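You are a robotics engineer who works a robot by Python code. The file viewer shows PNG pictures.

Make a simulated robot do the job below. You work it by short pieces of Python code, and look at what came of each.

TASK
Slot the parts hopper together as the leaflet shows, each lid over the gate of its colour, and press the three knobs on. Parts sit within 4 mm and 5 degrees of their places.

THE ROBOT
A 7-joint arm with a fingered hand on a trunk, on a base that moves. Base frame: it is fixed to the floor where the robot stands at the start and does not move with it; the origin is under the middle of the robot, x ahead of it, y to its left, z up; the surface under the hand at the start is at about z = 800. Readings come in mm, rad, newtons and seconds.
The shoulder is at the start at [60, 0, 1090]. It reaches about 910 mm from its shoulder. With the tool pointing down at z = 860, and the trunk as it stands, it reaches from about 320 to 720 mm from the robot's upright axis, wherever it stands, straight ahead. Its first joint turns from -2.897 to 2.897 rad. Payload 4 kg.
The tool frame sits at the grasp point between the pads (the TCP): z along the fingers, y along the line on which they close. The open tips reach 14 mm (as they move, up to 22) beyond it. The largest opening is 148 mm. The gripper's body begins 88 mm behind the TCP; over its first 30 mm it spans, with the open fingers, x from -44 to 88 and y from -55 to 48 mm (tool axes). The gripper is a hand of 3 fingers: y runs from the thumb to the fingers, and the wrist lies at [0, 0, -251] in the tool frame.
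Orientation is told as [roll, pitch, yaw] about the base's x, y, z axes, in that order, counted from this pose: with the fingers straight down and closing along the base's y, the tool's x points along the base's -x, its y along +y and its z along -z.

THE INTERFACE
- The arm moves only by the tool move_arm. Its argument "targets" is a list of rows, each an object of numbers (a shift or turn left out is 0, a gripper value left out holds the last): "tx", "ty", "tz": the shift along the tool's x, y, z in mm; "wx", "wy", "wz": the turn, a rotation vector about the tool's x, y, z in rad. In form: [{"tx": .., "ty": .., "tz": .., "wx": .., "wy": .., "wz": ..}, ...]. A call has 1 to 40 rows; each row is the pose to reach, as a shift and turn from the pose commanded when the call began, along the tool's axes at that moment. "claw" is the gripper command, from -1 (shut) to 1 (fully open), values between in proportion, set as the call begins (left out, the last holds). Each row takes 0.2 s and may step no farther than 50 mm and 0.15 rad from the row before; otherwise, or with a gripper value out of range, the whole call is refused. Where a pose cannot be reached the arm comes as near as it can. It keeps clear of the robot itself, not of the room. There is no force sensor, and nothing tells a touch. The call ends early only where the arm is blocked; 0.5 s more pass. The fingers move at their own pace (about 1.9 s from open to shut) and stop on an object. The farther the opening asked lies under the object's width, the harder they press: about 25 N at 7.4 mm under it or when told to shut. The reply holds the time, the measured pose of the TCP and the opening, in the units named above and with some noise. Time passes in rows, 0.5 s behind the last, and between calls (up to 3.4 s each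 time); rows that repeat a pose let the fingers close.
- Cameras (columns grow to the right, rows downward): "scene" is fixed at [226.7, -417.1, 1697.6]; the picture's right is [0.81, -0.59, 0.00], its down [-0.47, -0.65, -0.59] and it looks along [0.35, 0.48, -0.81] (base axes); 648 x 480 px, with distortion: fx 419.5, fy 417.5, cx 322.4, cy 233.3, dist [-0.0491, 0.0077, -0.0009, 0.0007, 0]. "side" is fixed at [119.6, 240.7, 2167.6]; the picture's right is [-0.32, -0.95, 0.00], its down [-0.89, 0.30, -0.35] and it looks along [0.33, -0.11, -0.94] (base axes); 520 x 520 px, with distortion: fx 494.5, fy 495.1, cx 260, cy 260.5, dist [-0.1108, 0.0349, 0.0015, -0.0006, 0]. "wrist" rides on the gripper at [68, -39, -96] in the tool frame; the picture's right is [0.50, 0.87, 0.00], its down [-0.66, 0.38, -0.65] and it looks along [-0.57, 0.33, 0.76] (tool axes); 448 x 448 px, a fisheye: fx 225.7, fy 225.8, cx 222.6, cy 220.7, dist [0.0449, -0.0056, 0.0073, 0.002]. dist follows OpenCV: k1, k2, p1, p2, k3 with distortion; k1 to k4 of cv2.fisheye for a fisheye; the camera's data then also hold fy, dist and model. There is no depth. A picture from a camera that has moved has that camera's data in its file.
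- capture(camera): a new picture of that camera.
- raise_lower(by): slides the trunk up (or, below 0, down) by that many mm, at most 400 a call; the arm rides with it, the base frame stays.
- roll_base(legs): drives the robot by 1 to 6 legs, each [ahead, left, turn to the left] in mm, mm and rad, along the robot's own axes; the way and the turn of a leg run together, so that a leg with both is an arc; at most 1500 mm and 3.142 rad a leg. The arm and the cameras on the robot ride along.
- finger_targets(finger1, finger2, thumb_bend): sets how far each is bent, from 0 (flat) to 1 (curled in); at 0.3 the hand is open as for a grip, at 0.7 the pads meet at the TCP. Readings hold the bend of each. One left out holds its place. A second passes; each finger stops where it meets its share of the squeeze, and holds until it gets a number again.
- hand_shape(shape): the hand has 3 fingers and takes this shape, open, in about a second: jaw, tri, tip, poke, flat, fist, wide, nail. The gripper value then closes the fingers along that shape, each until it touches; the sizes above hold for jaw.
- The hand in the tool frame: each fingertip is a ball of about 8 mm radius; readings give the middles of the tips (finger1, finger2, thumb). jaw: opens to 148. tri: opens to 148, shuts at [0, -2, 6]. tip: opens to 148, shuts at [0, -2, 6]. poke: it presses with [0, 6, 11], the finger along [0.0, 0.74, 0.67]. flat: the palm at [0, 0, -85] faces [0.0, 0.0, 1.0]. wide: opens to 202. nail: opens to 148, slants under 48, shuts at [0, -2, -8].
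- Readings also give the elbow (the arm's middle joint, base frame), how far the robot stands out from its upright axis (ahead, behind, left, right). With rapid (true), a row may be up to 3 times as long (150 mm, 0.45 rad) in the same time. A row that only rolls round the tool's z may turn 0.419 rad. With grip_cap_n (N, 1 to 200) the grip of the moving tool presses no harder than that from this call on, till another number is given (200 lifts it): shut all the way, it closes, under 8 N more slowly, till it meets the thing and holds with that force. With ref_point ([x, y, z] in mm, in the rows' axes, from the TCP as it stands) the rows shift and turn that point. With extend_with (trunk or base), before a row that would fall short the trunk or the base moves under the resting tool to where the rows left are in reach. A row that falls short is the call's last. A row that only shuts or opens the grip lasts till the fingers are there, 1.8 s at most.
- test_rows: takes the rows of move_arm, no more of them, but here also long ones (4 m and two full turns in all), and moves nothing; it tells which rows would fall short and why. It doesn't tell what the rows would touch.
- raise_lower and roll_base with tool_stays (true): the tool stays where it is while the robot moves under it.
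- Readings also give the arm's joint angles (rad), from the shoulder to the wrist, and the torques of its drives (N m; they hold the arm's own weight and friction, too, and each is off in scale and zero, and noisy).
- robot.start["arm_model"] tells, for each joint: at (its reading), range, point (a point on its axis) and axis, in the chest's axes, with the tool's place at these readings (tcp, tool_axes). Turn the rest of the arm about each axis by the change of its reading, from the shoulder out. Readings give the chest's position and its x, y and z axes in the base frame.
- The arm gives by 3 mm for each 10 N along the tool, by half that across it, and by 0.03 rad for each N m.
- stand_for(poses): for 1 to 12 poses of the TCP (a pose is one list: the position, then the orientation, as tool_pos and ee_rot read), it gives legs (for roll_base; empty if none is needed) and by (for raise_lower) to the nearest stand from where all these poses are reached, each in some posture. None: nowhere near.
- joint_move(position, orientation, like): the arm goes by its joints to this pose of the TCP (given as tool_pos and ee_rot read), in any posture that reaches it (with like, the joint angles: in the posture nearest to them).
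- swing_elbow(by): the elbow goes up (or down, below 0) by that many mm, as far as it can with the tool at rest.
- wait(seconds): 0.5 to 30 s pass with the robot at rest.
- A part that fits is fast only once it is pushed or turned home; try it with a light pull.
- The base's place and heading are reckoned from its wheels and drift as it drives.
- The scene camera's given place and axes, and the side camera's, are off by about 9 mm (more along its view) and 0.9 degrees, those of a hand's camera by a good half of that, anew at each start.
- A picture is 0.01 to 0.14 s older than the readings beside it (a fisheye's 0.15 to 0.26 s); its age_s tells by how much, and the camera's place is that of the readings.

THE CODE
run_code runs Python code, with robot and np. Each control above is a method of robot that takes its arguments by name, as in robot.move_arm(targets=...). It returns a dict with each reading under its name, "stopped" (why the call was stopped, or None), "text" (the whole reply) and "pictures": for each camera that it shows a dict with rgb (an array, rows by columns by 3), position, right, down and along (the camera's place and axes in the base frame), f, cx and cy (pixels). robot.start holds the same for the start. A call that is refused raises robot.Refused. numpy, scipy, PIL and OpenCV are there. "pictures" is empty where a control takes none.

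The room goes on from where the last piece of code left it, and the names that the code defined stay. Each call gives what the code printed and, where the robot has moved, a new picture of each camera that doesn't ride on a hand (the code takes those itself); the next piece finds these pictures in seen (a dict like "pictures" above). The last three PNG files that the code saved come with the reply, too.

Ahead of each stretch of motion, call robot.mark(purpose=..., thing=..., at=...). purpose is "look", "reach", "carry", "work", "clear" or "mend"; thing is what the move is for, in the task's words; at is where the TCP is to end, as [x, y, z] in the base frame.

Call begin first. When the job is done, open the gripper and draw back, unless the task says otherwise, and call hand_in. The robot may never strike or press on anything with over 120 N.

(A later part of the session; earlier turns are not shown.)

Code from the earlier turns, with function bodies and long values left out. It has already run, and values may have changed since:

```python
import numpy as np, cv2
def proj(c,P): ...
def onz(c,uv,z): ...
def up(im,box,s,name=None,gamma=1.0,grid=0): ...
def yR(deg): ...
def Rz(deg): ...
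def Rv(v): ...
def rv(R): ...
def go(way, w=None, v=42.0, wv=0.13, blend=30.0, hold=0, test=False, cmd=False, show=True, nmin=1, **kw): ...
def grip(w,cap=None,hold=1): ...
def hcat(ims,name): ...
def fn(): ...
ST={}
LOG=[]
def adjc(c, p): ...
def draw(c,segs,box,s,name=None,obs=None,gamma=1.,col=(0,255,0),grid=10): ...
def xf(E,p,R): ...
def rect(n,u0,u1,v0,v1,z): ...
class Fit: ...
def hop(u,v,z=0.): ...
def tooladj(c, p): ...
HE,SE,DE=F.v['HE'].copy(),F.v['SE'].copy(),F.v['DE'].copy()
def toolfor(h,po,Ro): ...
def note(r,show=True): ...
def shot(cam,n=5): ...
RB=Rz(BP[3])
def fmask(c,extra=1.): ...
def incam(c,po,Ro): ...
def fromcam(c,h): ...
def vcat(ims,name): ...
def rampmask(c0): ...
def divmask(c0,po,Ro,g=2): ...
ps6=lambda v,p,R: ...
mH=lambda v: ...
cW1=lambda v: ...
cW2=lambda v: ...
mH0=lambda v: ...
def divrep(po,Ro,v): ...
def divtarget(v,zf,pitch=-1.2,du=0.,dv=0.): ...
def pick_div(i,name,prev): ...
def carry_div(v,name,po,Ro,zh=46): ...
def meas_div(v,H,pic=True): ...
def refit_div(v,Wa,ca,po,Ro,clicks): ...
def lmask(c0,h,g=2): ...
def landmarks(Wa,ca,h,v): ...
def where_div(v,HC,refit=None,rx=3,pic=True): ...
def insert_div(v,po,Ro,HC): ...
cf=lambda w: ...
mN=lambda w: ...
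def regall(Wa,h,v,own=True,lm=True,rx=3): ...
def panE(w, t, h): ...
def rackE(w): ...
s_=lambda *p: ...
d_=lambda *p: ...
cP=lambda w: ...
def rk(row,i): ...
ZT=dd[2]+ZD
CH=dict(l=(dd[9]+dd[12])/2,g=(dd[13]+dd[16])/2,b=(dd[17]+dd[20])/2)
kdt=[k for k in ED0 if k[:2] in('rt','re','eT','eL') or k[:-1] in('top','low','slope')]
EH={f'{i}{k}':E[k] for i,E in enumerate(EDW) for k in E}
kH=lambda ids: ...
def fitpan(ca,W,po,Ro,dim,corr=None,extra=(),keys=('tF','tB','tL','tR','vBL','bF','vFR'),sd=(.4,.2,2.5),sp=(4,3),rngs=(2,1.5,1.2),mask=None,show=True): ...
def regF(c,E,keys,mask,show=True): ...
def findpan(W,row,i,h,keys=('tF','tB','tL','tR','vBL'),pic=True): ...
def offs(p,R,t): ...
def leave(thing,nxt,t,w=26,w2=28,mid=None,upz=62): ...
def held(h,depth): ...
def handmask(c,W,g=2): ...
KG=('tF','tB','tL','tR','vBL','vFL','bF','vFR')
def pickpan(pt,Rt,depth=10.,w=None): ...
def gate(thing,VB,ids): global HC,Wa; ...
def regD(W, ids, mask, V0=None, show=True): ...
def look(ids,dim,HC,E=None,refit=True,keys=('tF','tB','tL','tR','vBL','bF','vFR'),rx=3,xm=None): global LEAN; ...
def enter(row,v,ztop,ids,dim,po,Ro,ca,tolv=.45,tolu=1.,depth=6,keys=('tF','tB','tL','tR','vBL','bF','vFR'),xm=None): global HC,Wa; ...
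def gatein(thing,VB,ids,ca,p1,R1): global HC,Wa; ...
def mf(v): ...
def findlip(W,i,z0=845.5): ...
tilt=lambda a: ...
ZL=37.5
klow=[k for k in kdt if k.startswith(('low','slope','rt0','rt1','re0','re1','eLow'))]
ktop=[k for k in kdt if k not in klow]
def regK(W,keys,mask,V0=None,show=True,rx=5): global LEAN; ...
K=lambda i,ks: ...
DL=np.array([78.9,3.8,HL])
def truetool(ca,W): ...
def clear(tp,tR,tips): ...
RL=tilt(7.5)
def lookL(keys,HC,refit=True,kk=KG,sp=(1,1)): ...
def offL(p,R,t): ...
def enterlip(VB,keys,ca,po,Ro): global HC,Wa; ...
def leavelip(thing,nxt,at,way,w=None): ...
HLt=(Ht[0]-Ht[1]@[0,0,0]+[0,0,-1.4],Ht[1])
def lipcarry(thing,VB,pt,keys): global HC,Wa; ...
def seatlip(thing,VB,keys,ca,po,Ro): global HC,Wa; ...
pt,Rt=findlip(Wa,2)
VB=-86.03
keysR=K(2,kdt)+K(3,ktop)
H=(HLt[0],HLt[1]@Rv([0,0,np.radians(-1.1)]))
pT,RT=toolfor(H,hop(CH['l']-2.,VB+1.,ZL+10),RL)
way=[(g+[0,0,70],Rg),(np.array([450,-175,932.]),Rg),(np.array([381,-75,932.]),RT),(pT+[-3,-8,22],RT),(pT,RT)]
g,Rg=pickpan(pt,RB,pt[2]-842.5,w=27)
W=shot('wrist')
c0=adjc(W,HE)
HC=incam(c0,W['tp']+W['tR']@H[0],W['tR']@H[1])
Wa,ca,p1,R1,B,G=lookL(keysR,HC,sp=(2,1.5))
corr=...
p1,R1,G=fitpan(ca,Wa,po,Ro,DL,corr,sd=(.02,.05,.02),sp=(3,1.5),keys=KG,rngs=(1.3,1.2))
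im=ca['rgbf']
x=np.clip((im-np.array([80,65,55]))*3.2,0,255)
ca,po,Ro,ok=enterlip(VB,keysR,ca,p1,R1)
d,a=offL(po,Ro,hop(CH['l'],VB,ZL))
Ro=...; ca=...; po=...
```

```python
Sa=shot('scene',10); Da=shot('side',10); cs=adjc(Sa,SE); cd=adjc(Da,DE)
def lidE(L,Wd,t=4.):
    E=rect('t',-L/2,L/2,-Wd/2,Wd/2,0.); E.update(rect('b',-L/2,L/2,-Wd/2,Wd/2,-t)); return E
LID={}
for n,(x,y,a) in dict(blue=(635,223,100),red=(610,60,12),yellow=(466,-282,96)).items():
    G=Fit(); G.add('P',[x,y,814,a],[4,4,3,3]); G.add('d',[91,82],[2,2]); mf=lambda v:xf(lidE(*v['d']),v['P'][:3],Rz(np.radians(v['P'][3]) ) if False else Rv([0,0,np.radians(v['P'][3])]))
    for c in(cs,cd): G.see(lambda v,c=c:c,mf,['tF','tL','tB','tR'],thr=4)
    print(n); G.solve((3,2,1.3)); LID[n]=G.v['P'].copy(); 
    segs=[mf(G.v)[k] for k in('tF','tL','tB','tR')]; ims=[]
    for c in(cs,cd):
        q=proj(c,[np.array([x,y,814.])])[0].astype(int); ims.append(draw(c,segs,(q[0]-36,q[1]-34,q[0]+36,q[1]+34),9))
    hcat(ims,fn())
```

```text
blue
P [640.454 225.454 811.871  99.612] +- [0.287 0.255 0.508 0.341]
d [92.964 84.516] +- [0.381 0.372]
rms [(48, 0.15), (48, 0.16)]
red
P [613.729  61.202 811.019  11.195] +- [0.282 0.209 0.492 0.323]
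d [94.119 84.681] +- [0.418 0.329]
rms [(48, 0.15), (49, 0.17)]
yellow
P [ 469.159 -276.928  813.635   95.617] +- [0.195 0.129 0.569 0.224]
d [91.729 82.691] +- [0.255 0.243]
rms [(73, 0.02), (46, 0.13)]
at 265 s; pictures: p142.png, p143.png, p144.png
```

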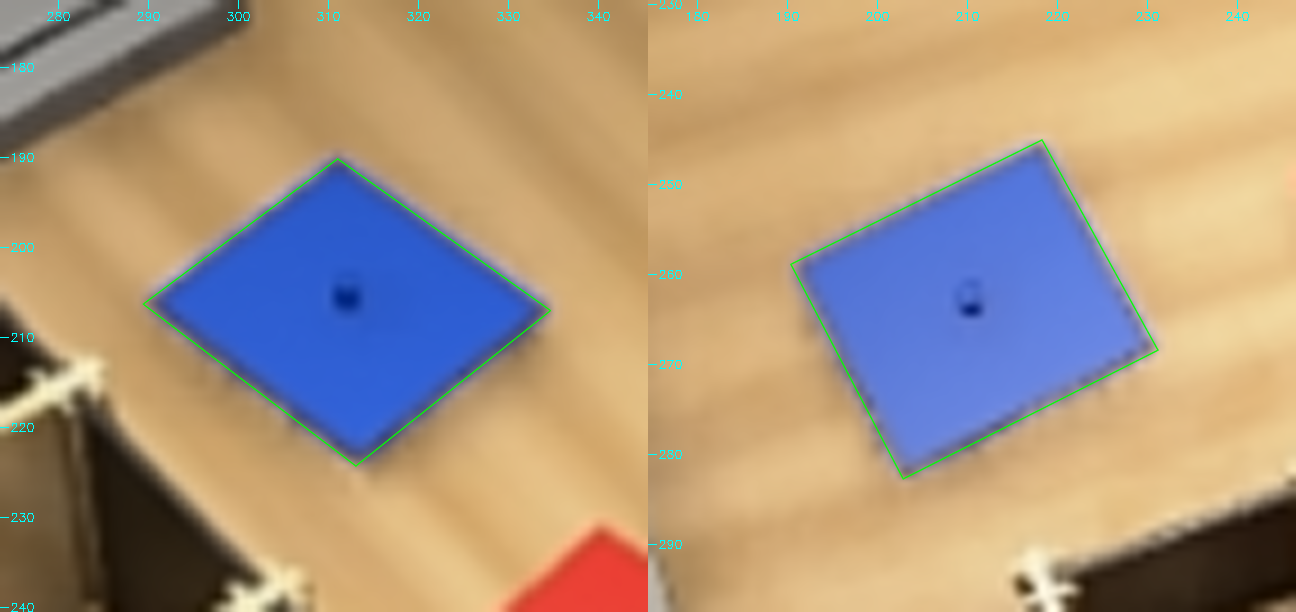

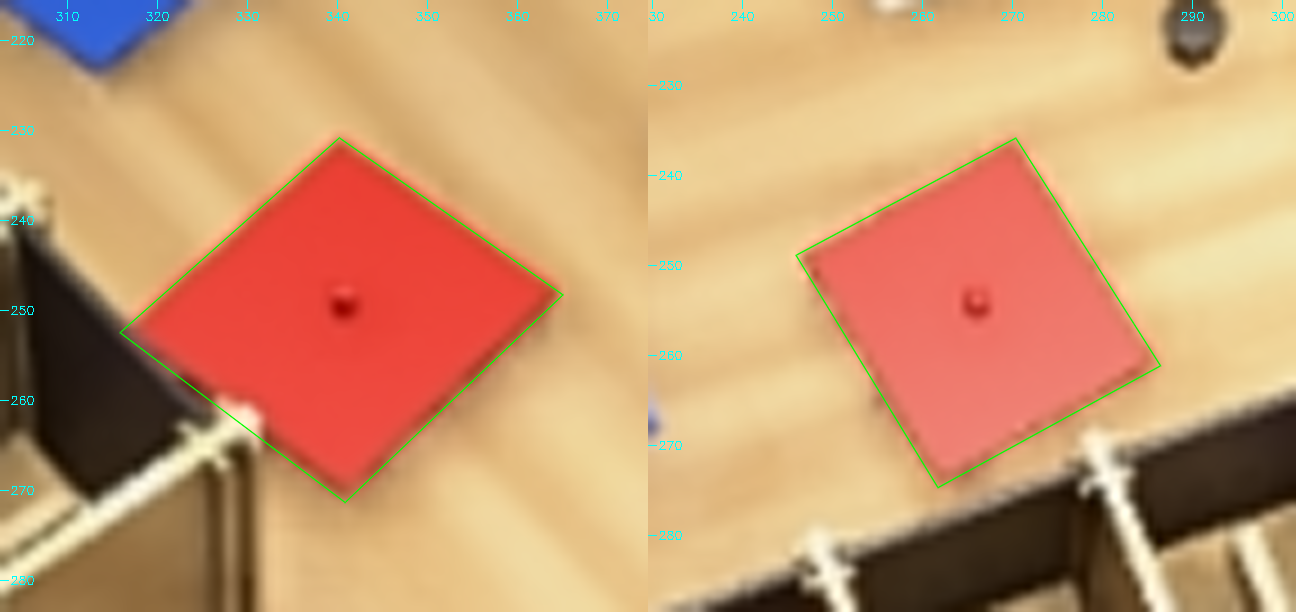

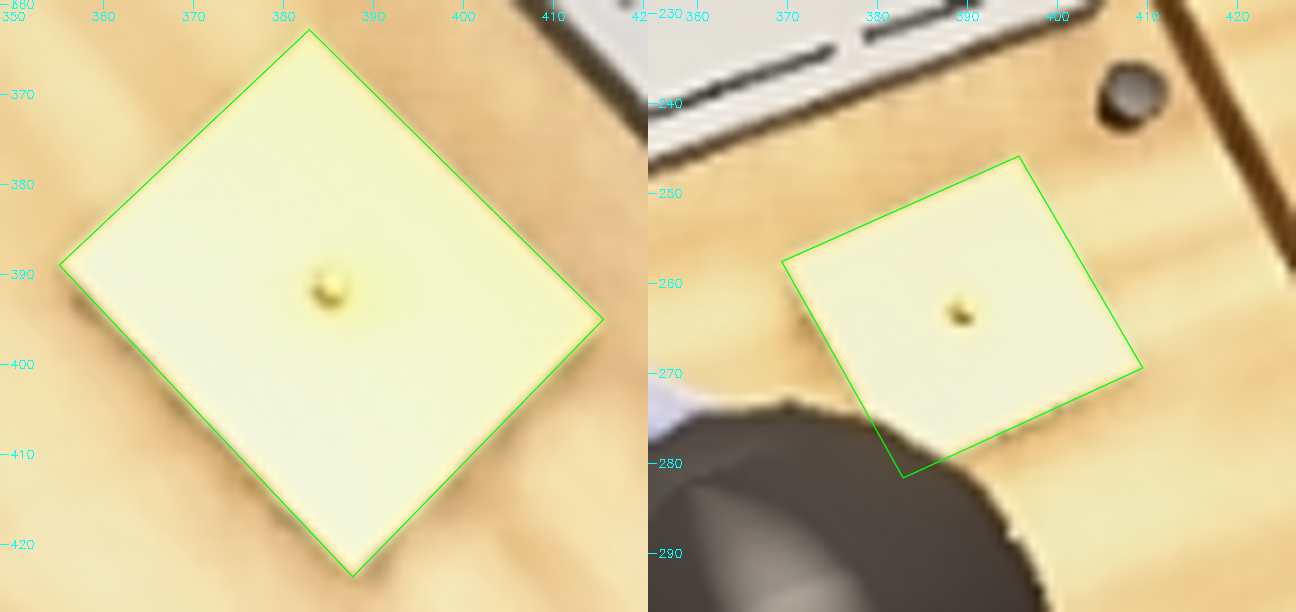

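```python
t=np.r_[LID['yellow'][:2],814.]+[-1.5,1.5,0]
robot.mark(purpose='clear',thing='third lip',at=[float(x) for x in ST['p']+[-10,0,60]])
grip(14); p=ST['p'].copy(); R=ST['R'].copy()
robot.mark(purpose='reach',thing='yellow lid',at=[float(x) for x in t+[0,0,14]])
go([(p+[-1,0,24],R),(p+[-6,-8,68],R)],v=24,blend=15)
go([(np.array([385,-105,930.]),yR(-93)),(t+[-10,20,85],yR(-128)),(t+[0,0,42],yR(-133))],v=42,blend=35,hold=2,w=30)
Wa=shot('wrist',8); c0=adjc(Wa,HE)
up(c0['rgbf'],(0,0,448,448),3,fn()); up(c0['rgbf'],(185,130,265,210),16,fn(),grid=10)
```

```text
t 266.2 p [387.24  15.25 857.68] rpy [  7.44   0.74 -89.12] w 13.9 tips [[9.6, 6.8, 5.3], [-9.2, 7.5, 4.3], [-0.2, -12.7, 4.7]] 
  q [-0.166, 0.546, -0.063, 2.423, 0.667, 0.052, -0.565] tq [0.43, -12.33, -0.43, -2.03, -0.02, 0.09, 0.04] base [-0.1, -18.9, 0.002] chest z 1149.8  
t 267.6 p [380.8    8.54 925.99] rpy [  7.57   0.75 -89.14] w 13.8 tips [[11.7, 8.6, 4.5], [-11.9, 8.2, 6.2], [0.3, -13.3, 5.8]] 
  q [-0.496, 0.328, -0.449, 2.454, 0.529, 0.293, -0.44] tq [-0.11, -9.31, -1.43, -3.92, -0.03, 0.02, 0.06] base [-0.1, -18.9, 0.002] chest z 1149.6  
t 270.7 p [ 467.61 -274.73  854.96] rpy [   0.07    0.24 -133.13] w 30.2 tips [[19.6, 10.6, 5.3], [-20.1, 10.4, 5.7], [-0.1, -23.2, 6.2]] 
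  q [0.131, 0.918, -0.588, 1.73, 0.735, 0.723, -0.358] tq [-0.02, -17.87, -3.66, -3.56, 0.02, 0.07, 0.01] base [-0.1, -18.9, 0.002] chest z 1150.2
at 271 s; pictures: scene, side, p145.png, p146.png
```

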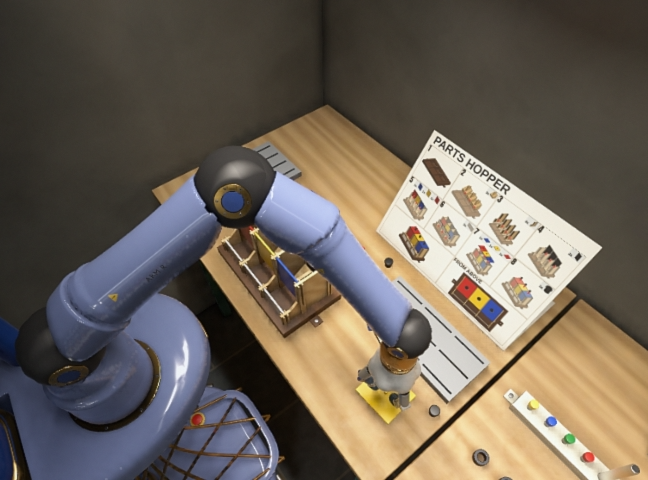

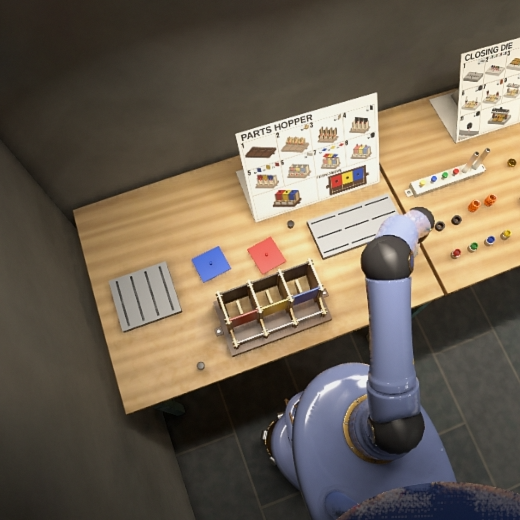

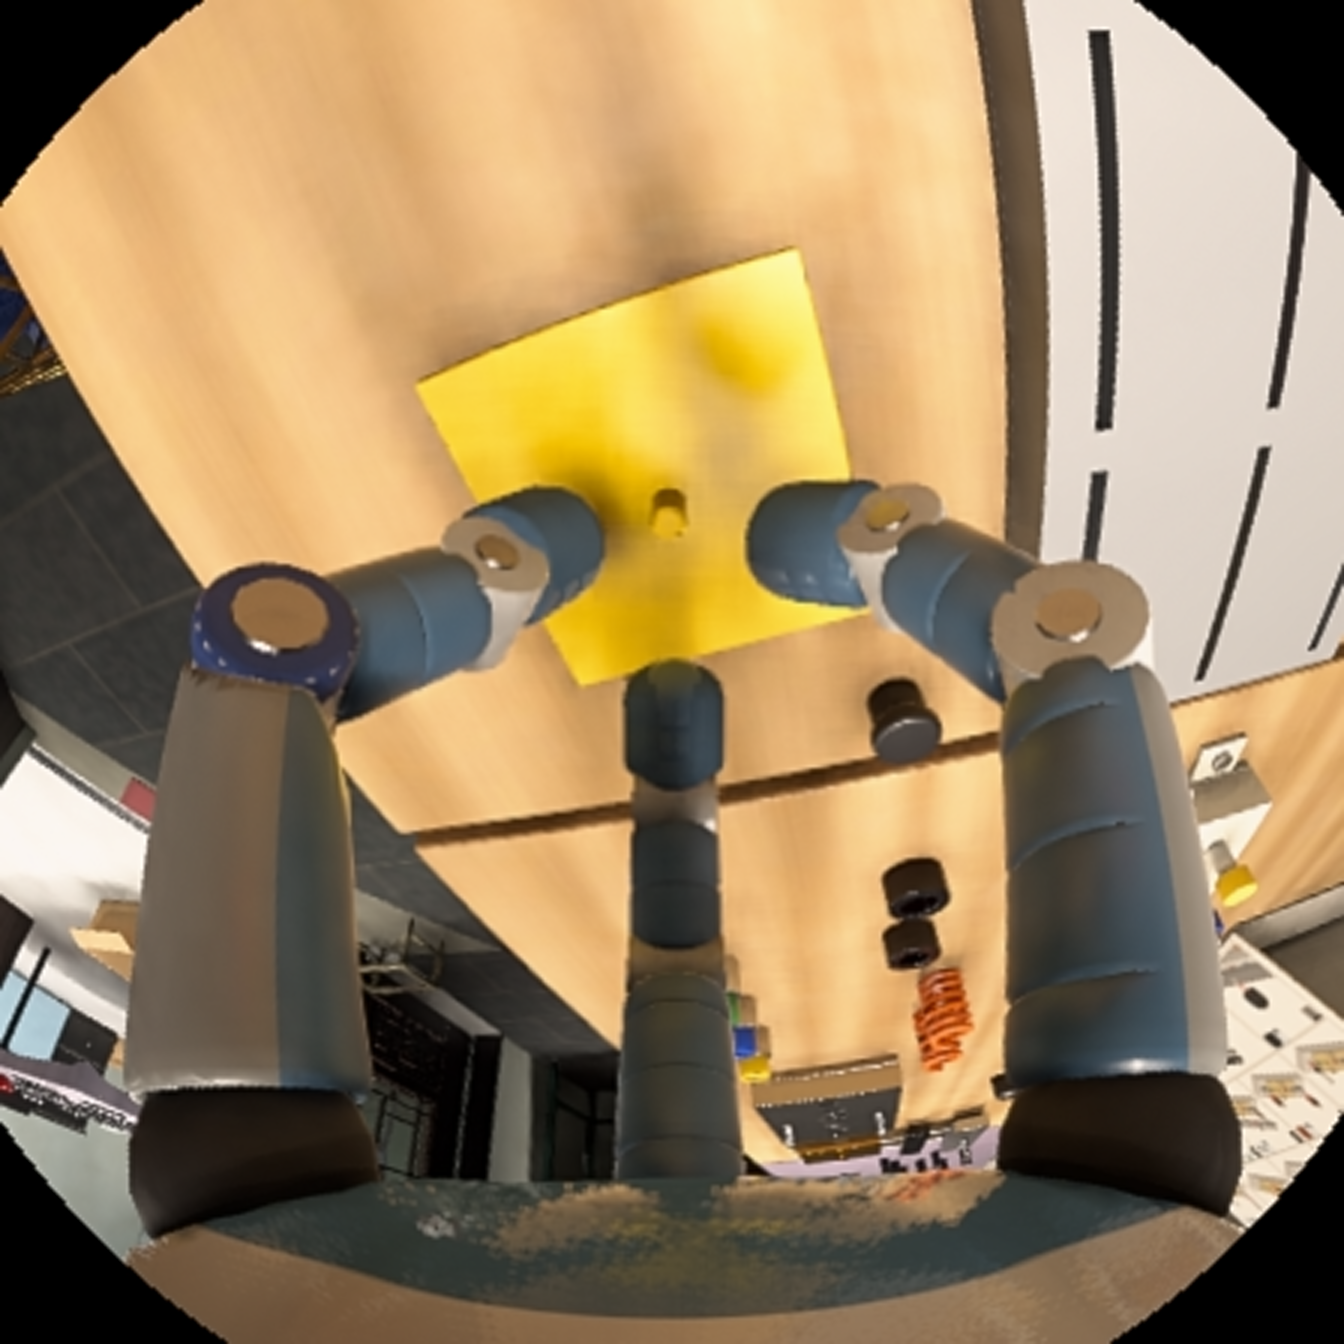

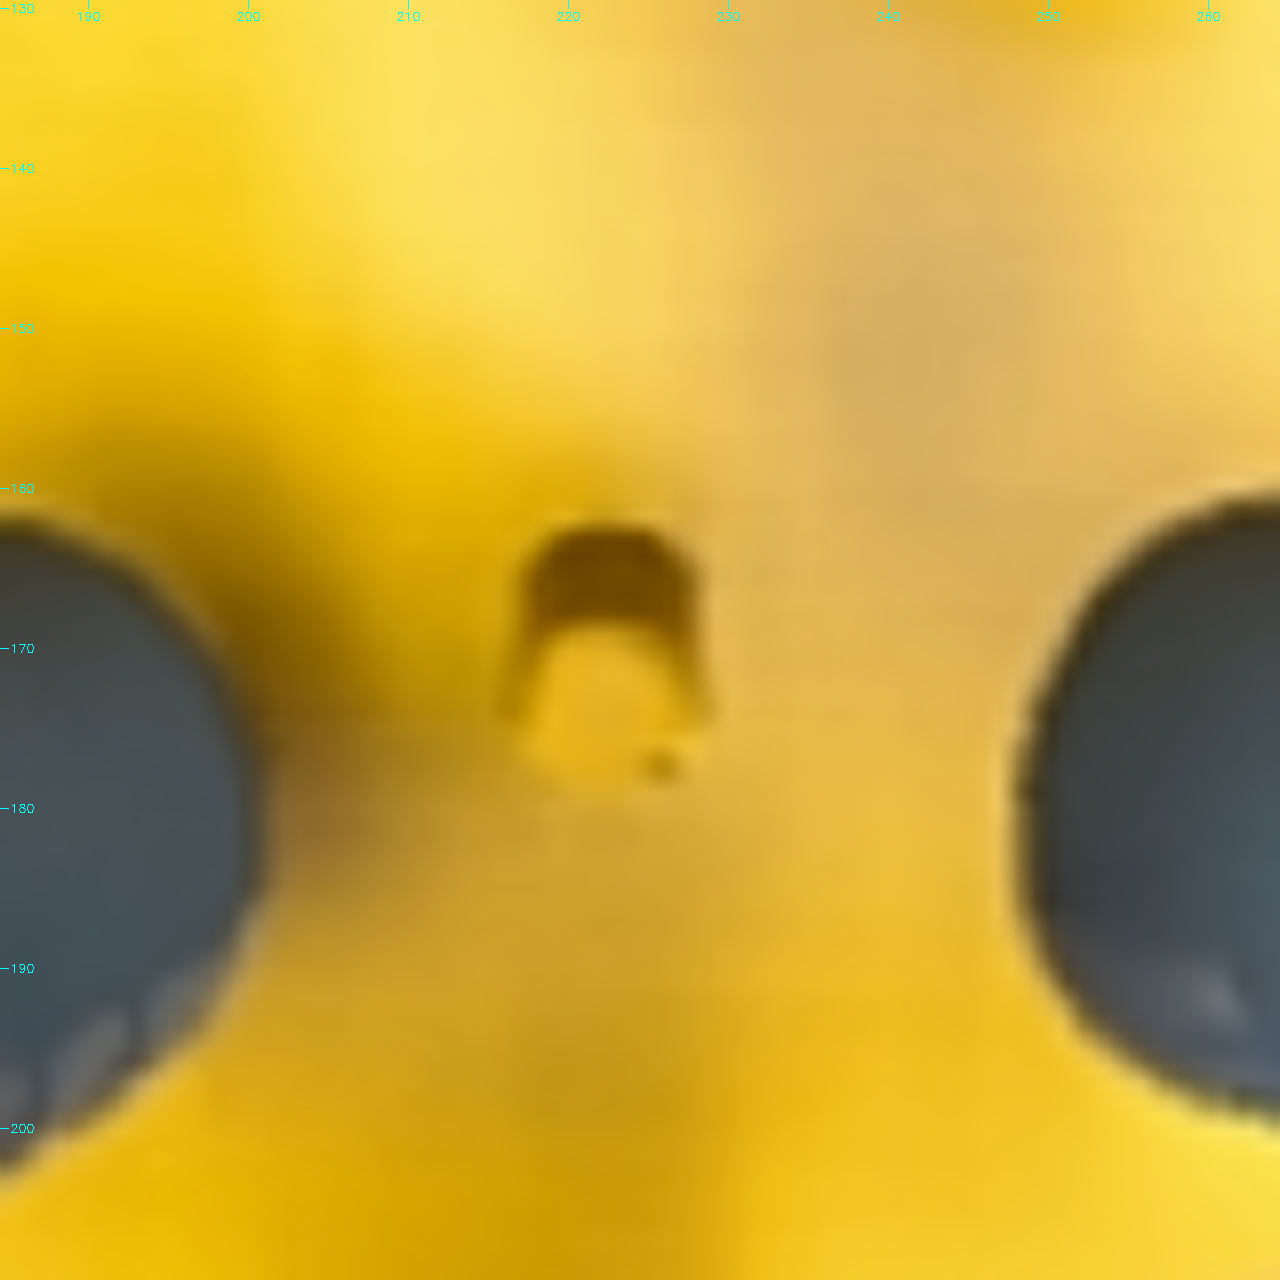

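```python
Sb=shot('scene',8); cs2=adjc(Sb,SE)
G=Fit(); G.add('P',np.r_[t[:2],814,95.6],[4,4,1.5,3]); G.add('d',[91,82],[2,2]); mf=lambda v:xf(lidE(*v['d']),v['P'][:3],Rv([0,0,np.radians(v['P'][3])]))
m=fmask(Wa,1); G.see(lambda v:c0,mf,['tF','tL','tB','tR'],mask=m,thr=4); G.solve((5,3,2,1.3))
G.pic([0],(125,70,305,240),7,fn())
pl=G.v['P'][:3].copy(); Rl=Rv([0,0,np.radians(G.v['P'][3])])
nb=onz(c0,np.array([[222.4,162.3]]),pl[2])[0]; print('near base',nb,'lid centre',pl,'cam',c0['position'])
dirn=(nb-c0['position']); dirn[2]=0; dirn/=np.linalg.norm(dirn)
for h in (7,8,9,10,11,12):
    a=onz(c0,np.array([[222.4,168.4],[222.4,179.6],[216.6,174],[228.4,174]]),pl[2]+h); print(h,'near edge along',(a[0]-nb)@dirn,'dia',np.linalg.norm(a[1]-a[0]),np.linalg.norm(a[3]-a[2]),'centre off',Rl.T@(a[:2].mean(0)-pl))
```

```text
P [ 466.918 -274.268  814.194   95.447] +- [0.144 0.631 1.228 0.079]
d [91.406 82.337] +- [0.825 0.743]
rms [(102, 0.14)]
near base [ 467.77 -270.69  814.19] lid centre [ 466.92 -274.27  814.19] cam [ 482.05 -204.09  950.96]
7 near edge along 0.913294179254524 dia 8.439008222026834 7.7209634441111 centre off [-1.37  0.5   7.  ]
8 near edge along 0.38133997828203264 dia 8.373976367280717 7.661464915375607 centre off [-0.83  0.33  8.  ]
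9 near edge along -0.15061422269044686 dia 8.308944512534474 7.601966386640031 centre off [-0.29  0.16  9.  ]
10 near edge along -0.6825684236629264 dia 8.24391265778829 7.542467857904428 centre off [ 0.25 -0.01 10.  ]
11 near edge along -1.2145226246354734 dia 8.178880803042171 7.482969329168867 centre off [ 0.78 -0.18 11.  ]
12 near edge along -1.7464768256079528 dia 8.113848948295985 7.423470800433347 centre off [ 1.32 -0.35 12.  ]
at 271 s; pictures: p147.png
```

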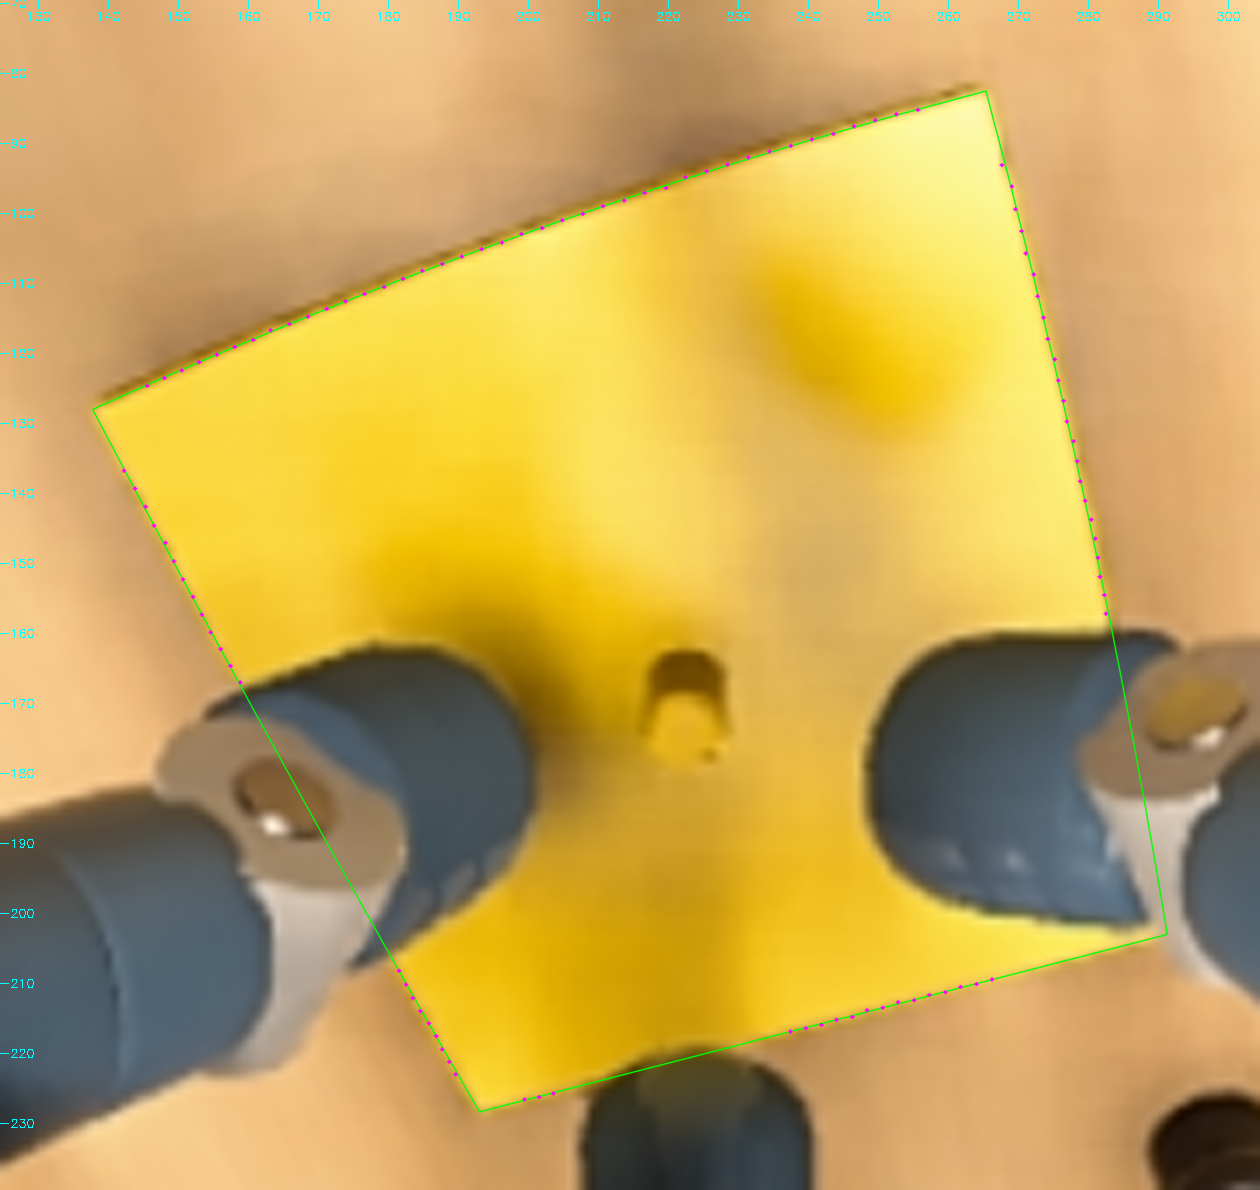

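```python
LD=np.array([91.3,82.2])
print(Wa['tp'],ST['p'])
def picklid(pl,yaw):
    Rg=yR(yaw); g=pl+[0,0,12.]-Rg@[0,-.5,0]
    go([(g+[0,0,14],Rg),(g,Rg)],v=9,blend=6,w=18)
    grip(0); return g,Rg
g,Rg=picklid(pl,-133)
W0=shot('wrist')
robot.mark(purpose='carry',thing='yellow lid',at=[float(x) for x in hop(22.7,0,ZT+17)])
go([(ST['p']+[0,0,14],ST['R'])],v=7,hold=1)
Wb=shot('wrist'); cb=adjc(Wb,HE)
hcat([up(W0['rgbf'],(100,80,340,300),4),up(Wb['rgbf'],(100,80,340,300),4)],fn())
```

```text
[ 467.61 -274.73  854.96] [ 467.61 -274.73  854.96]
t 272.3 p [ 467.8  -274.74  827.05] rpy [   0.09    0.18 -133.1 ] w 17.4 tips [[14.6, 7.6, 5.9], [-14.3, 7.6, 6.2], [0.1, -16.9, 5.7]] 
  q [0.161, 0.974, -0.546, 1.714, 0.763, 0.675, -0.377] tq [0.2, -18.13, -3.84, -3.79, 0.02, 0.02, 0.02] base [-0.1, -18.9, 0.002] chest z 1150.2  
t 273.4 p [ 467.12 -275.16  830.25] rpy [   0.32    0.14 -133.04] w 2.6 tips [[5.9, 1.5, 4.6], [-5.6, 2.9, 4.1], [0.2, -3.5, 3.8]] 
  q [0.159, 0.97, -0.548, 1.716, 0.761, 0.677, -0.377] tq [-0.28, -12.55, -2.25, -1.49, -0.08, 0.19, 0.0] base [-0.1, -18.9, 0.002] chest z 1150.3  
t 274.6 p [ 465.31 -274.92  840.02] rpy [   0.11    0.22 -133.06] w 2.1 tips [[4.1, 2.4, 2.9], [-4.4, 3.7, 2.4], [0.6, -3.2, 3.4]] 
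  q [0.148, 0.942, -0.562, 1.726, 0.745, 0.695, -0.367] tq [0.13, -17.23, -3.83, -4.37, -0.06, 0.13, 0.04] base [-0.1, -18.9, 0.002] chest z 1150.2
at 275 s; pictures: scene, side, p148.png
```

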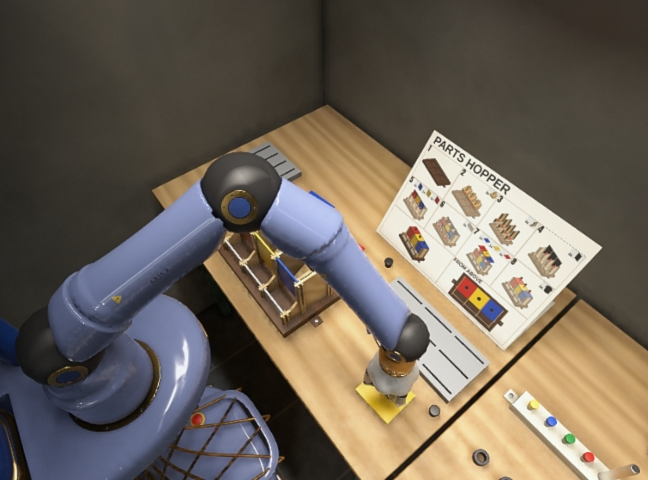

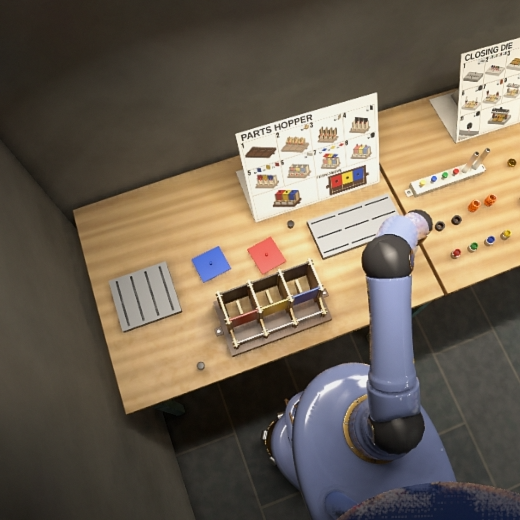

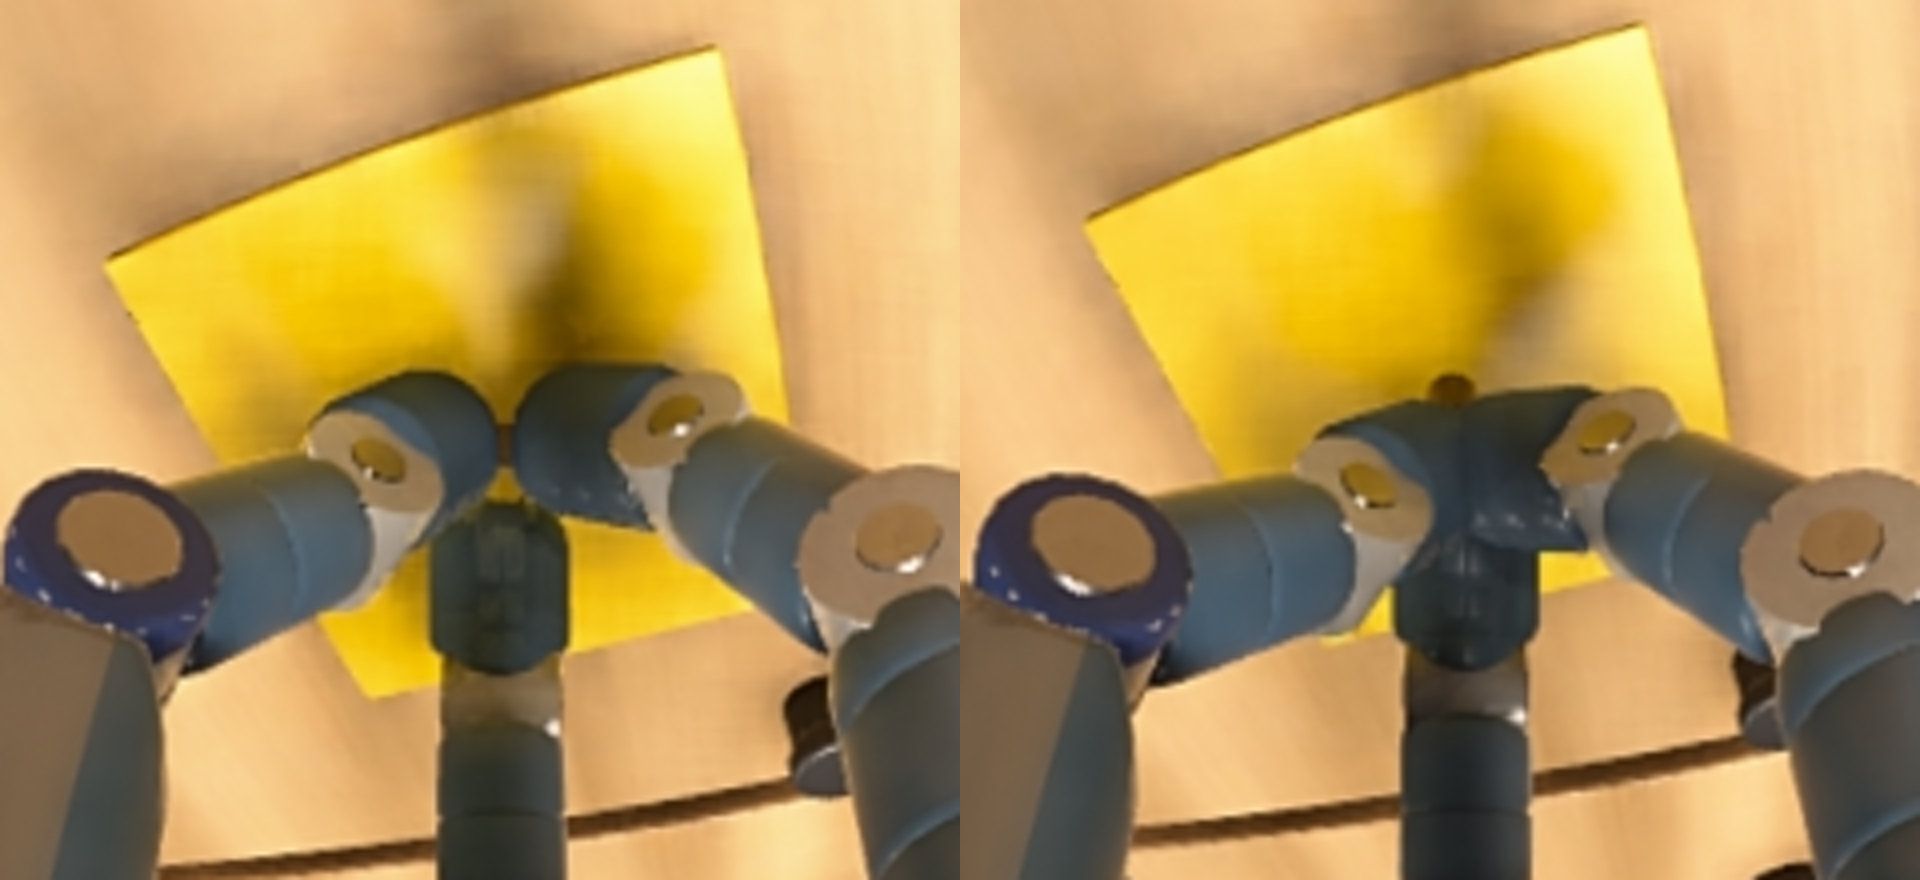

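```python
def fitlid(c,W,p,R,dim=None,sp=(3,3,4),sr=(.05,.05,3),rngs=(5,3,2,1.3),mask=None,show=True,thr=4):
    G=Fit(); G.add('P',np.zeros(6),list(sp)+list(sr)); E=lidE(*(LD if dim is None else dim)); mf=lambda v:xf(E,*ps6(v['P'],p,R))
    G.see(lambda v:c,mf,['tF','tL','tB','tR'],mask=fmask(W,1) if mask is None else mask,thr=thr); G.solve(rngs,show); return (*ps6(G.v['P'],p,R),G)
# two views, size free
G=Fit(); G.add('P',np.r_[pl,95.5],[4,4,4,3]); G.add('d',[91,82],[3,3]); G.add('s',np.zeros(3),[.5,.5,.3]); mf=lambda v:xf(lidE(*v['d']),v['P'][:3],Rv([0,0,np.radians(v['P'][3])]))
G.see(lambda v:c0,mf,['tF','tL','tB','tR'],mask=fmask(Wa,1),thr=4); G.see(lambda v:tooladj(cb,np.r_[v['s'],0,0,0]),mf,['tF','tL','tB','tR'],mask=fmask(Wb,1),thr=4); G.solve((4,3,2,1.3))
for nme,W in (('Wa',Wa),('W0',W0),('Wb',Wb)):
    c=adjc(W,HE); p,R,G2=fitlid(c,W,pl,Rl,show=False); print(nme,'lid',p,'in tool',W['tR'].T@(p-W['tp']),'yaw',np.degrees(rv(R))[2],W['tips'])
print(LOG[-3]['bend'],LOG[-2]['bend'],LOG[-1]['bend'])
up(W0['rgbf'],(170,150,290,260),12,fn(),gamma=.6,grid=10)
```

```text
P [ 466.756 -274.804  813.135   95.347] +- [0.219 0.99  1.924 0.056]
d [92.09  82.935] +- [1.294 1.176]
s [2.237 0.151 0.183] +- [0.059 0.063 0.216]
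rms [(103, 0.15), (92, 0.14)]
Wa lid [ 466.95 -274.18  814.38] in tool [-0.22 -0.91 40.58] yaw 95.44966425205506 [[ 19.6  10.6   5.3]
 [-20.1  10.4   5.7]
 [ -0.1 -23.2   6.2]]
W0 lid [ 467.83 -275.8   817.29] in tool [-0.02  0.89 12.96] yaw 95.24202424261264 [[ 5.9  1.5  4.6]
 [-5.6  2.9  4.1]
 [ 0.2 -3.5  3.8]]
Wb lid [ 464.61 -274.34  814.04] in tool [-0.16 -0.96 25.98] yaw 95.23964395011248 [[ 4.1  2.4  2.9]
 [-4.4  3.7  2.4]
 [ 0.6 -3.2  3.4]]
[0.66, 0.66, 0.65] [0.71, 0.71, 0.72] [0.72, 0.72, 0.73]
at 275 s; pictures: p149.png
```

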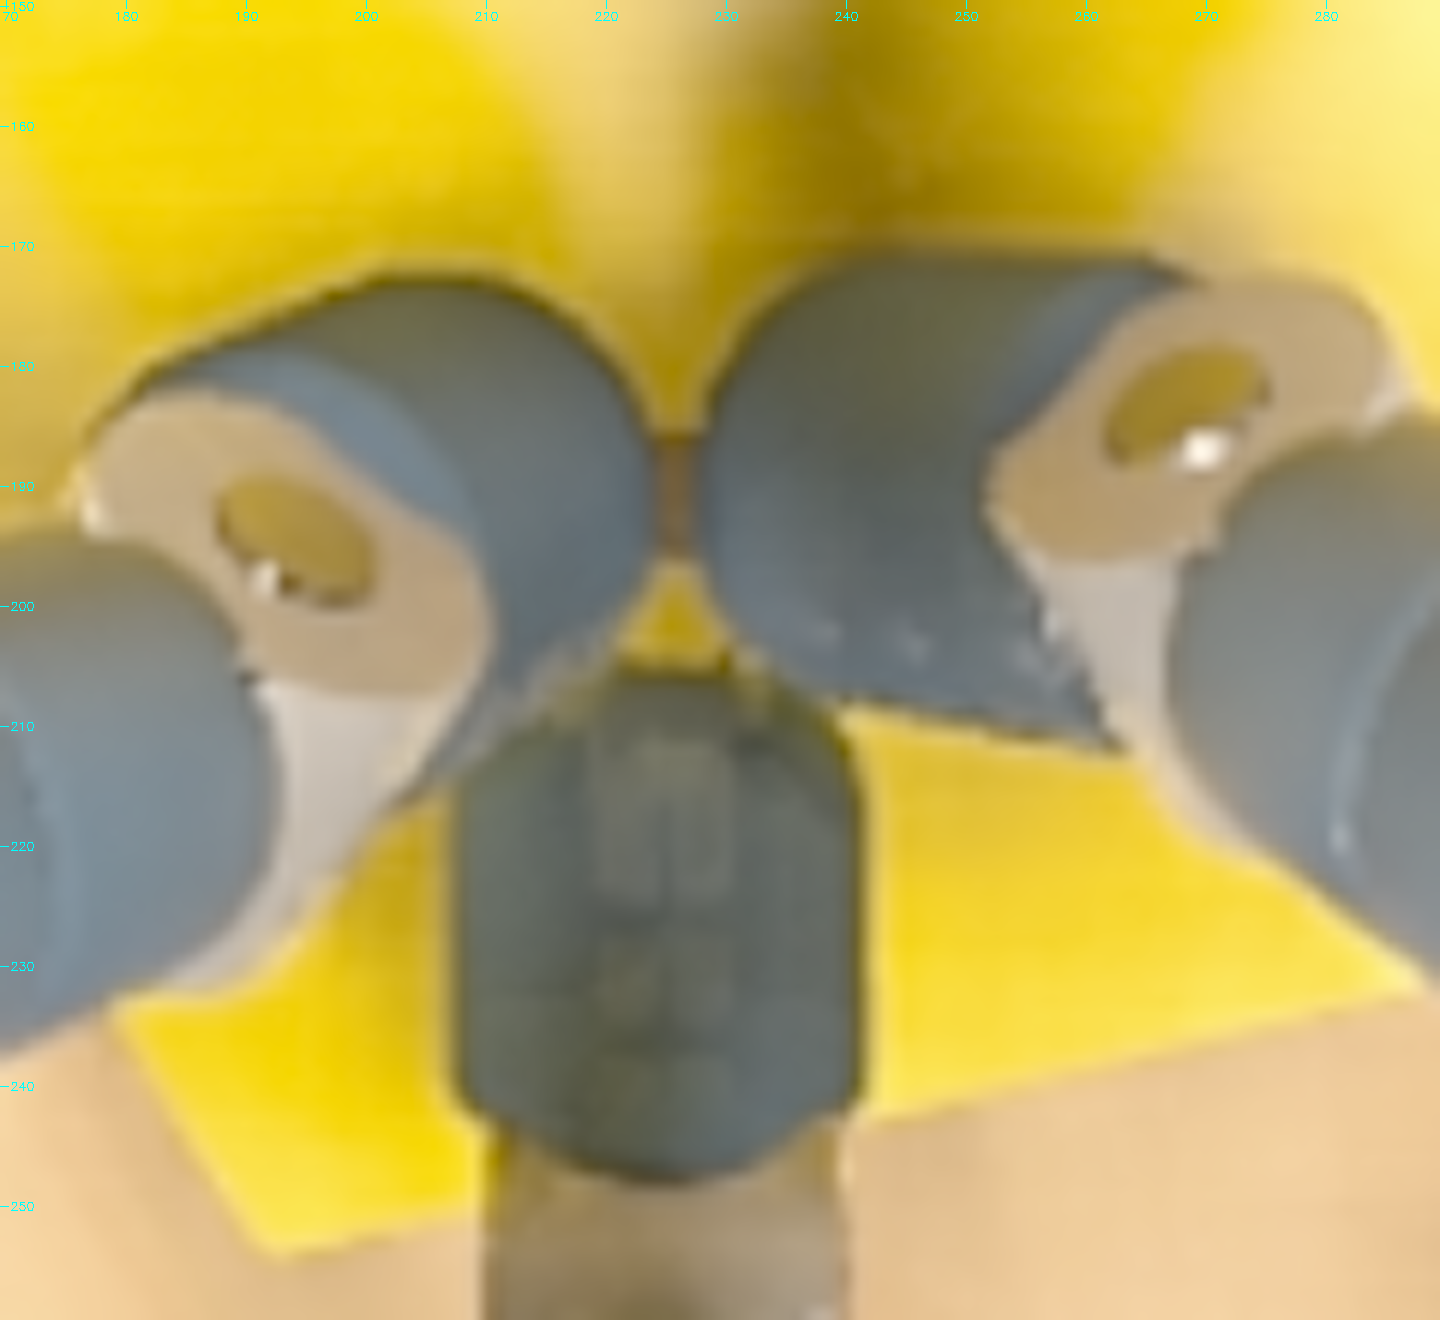

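```python
robot.mark(purpose='mend',thing='yellow lid',at=[float(x) for x in pl+[0,0,8]])
go([(np.r_[pl[:2],854.],yR(-133))],v=10,w=40)
r=robot.hand_shape(shape='nail'); note(r); print(r['bend'],r['shape'])
go([(ST['p']+[0,0,-12],ST['R'])],v=3,w=20,hold=4)
print(LOG[-1]['bend'])
Wa=shot('wrist',8); c0=adjc(Wa,HE); up(c0['rgbf'],(60,60,390,330),5,fn(),gamma=.7,grid=10)
```

```text
t 275.5 p [ 467.42 -275.98  855.5 ] rpy [   0.26   -0.27 -133.08] w 38.0 tips [[22.8, 13.2, 5.8], [-23.0, 13.9, 6.3], [-1.2, -26.6, 6.3]] 
  q [0.127, 0.92, -0.586, 1.728, 0.719, 0.719, -0.34] tq [0.19, -17.77, -3.69, -3.92, 0.04, -0.02, -0.02] base [-0.1, -18.9, 0.002] chest z 1150.2  
t 276.4 p [ 467.52 -275.74  855.37] rpy [   0.23   -0.26 -133.07] w 140.0 tips [[69.0, 40.1, 6.4], [-70.4, 40.0, 5.6], [0.0, -81.1, 5.9]] 
  q [0.127, 0.92, -0.586, 1.728, 0.721, 0.719, -0.34] tq [0.22, -17.5, -3.97, -4.23, 0.0, 0.09, -0.02] base [-0.1, -18.9, 0.002] chest z 1150.2  
[0.31, 0.31, 0.32] nail
t 281.0 p [ 467.46 -274.36  843.71] rpy [   0.2    -0.31 -133.1 ] w 19.9 tips [[16.1, 8.9, -7.9], [-14.3, 8.8, -7.8], [0.5, -19.8, -8.5]] 
  q [0.136, 0.942, -0.569, 1.723, 0.733, 0.698, -0.347] tq [0.28, -17.79, -3.97, -3.77, -0.03, 0.06, 0.0] base [-0.1, -18.9, 0.002] chest z 1150.2  
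[0.7, 0.7, 0.58]
at 281 s; pictures: scene, side, p150.png
```

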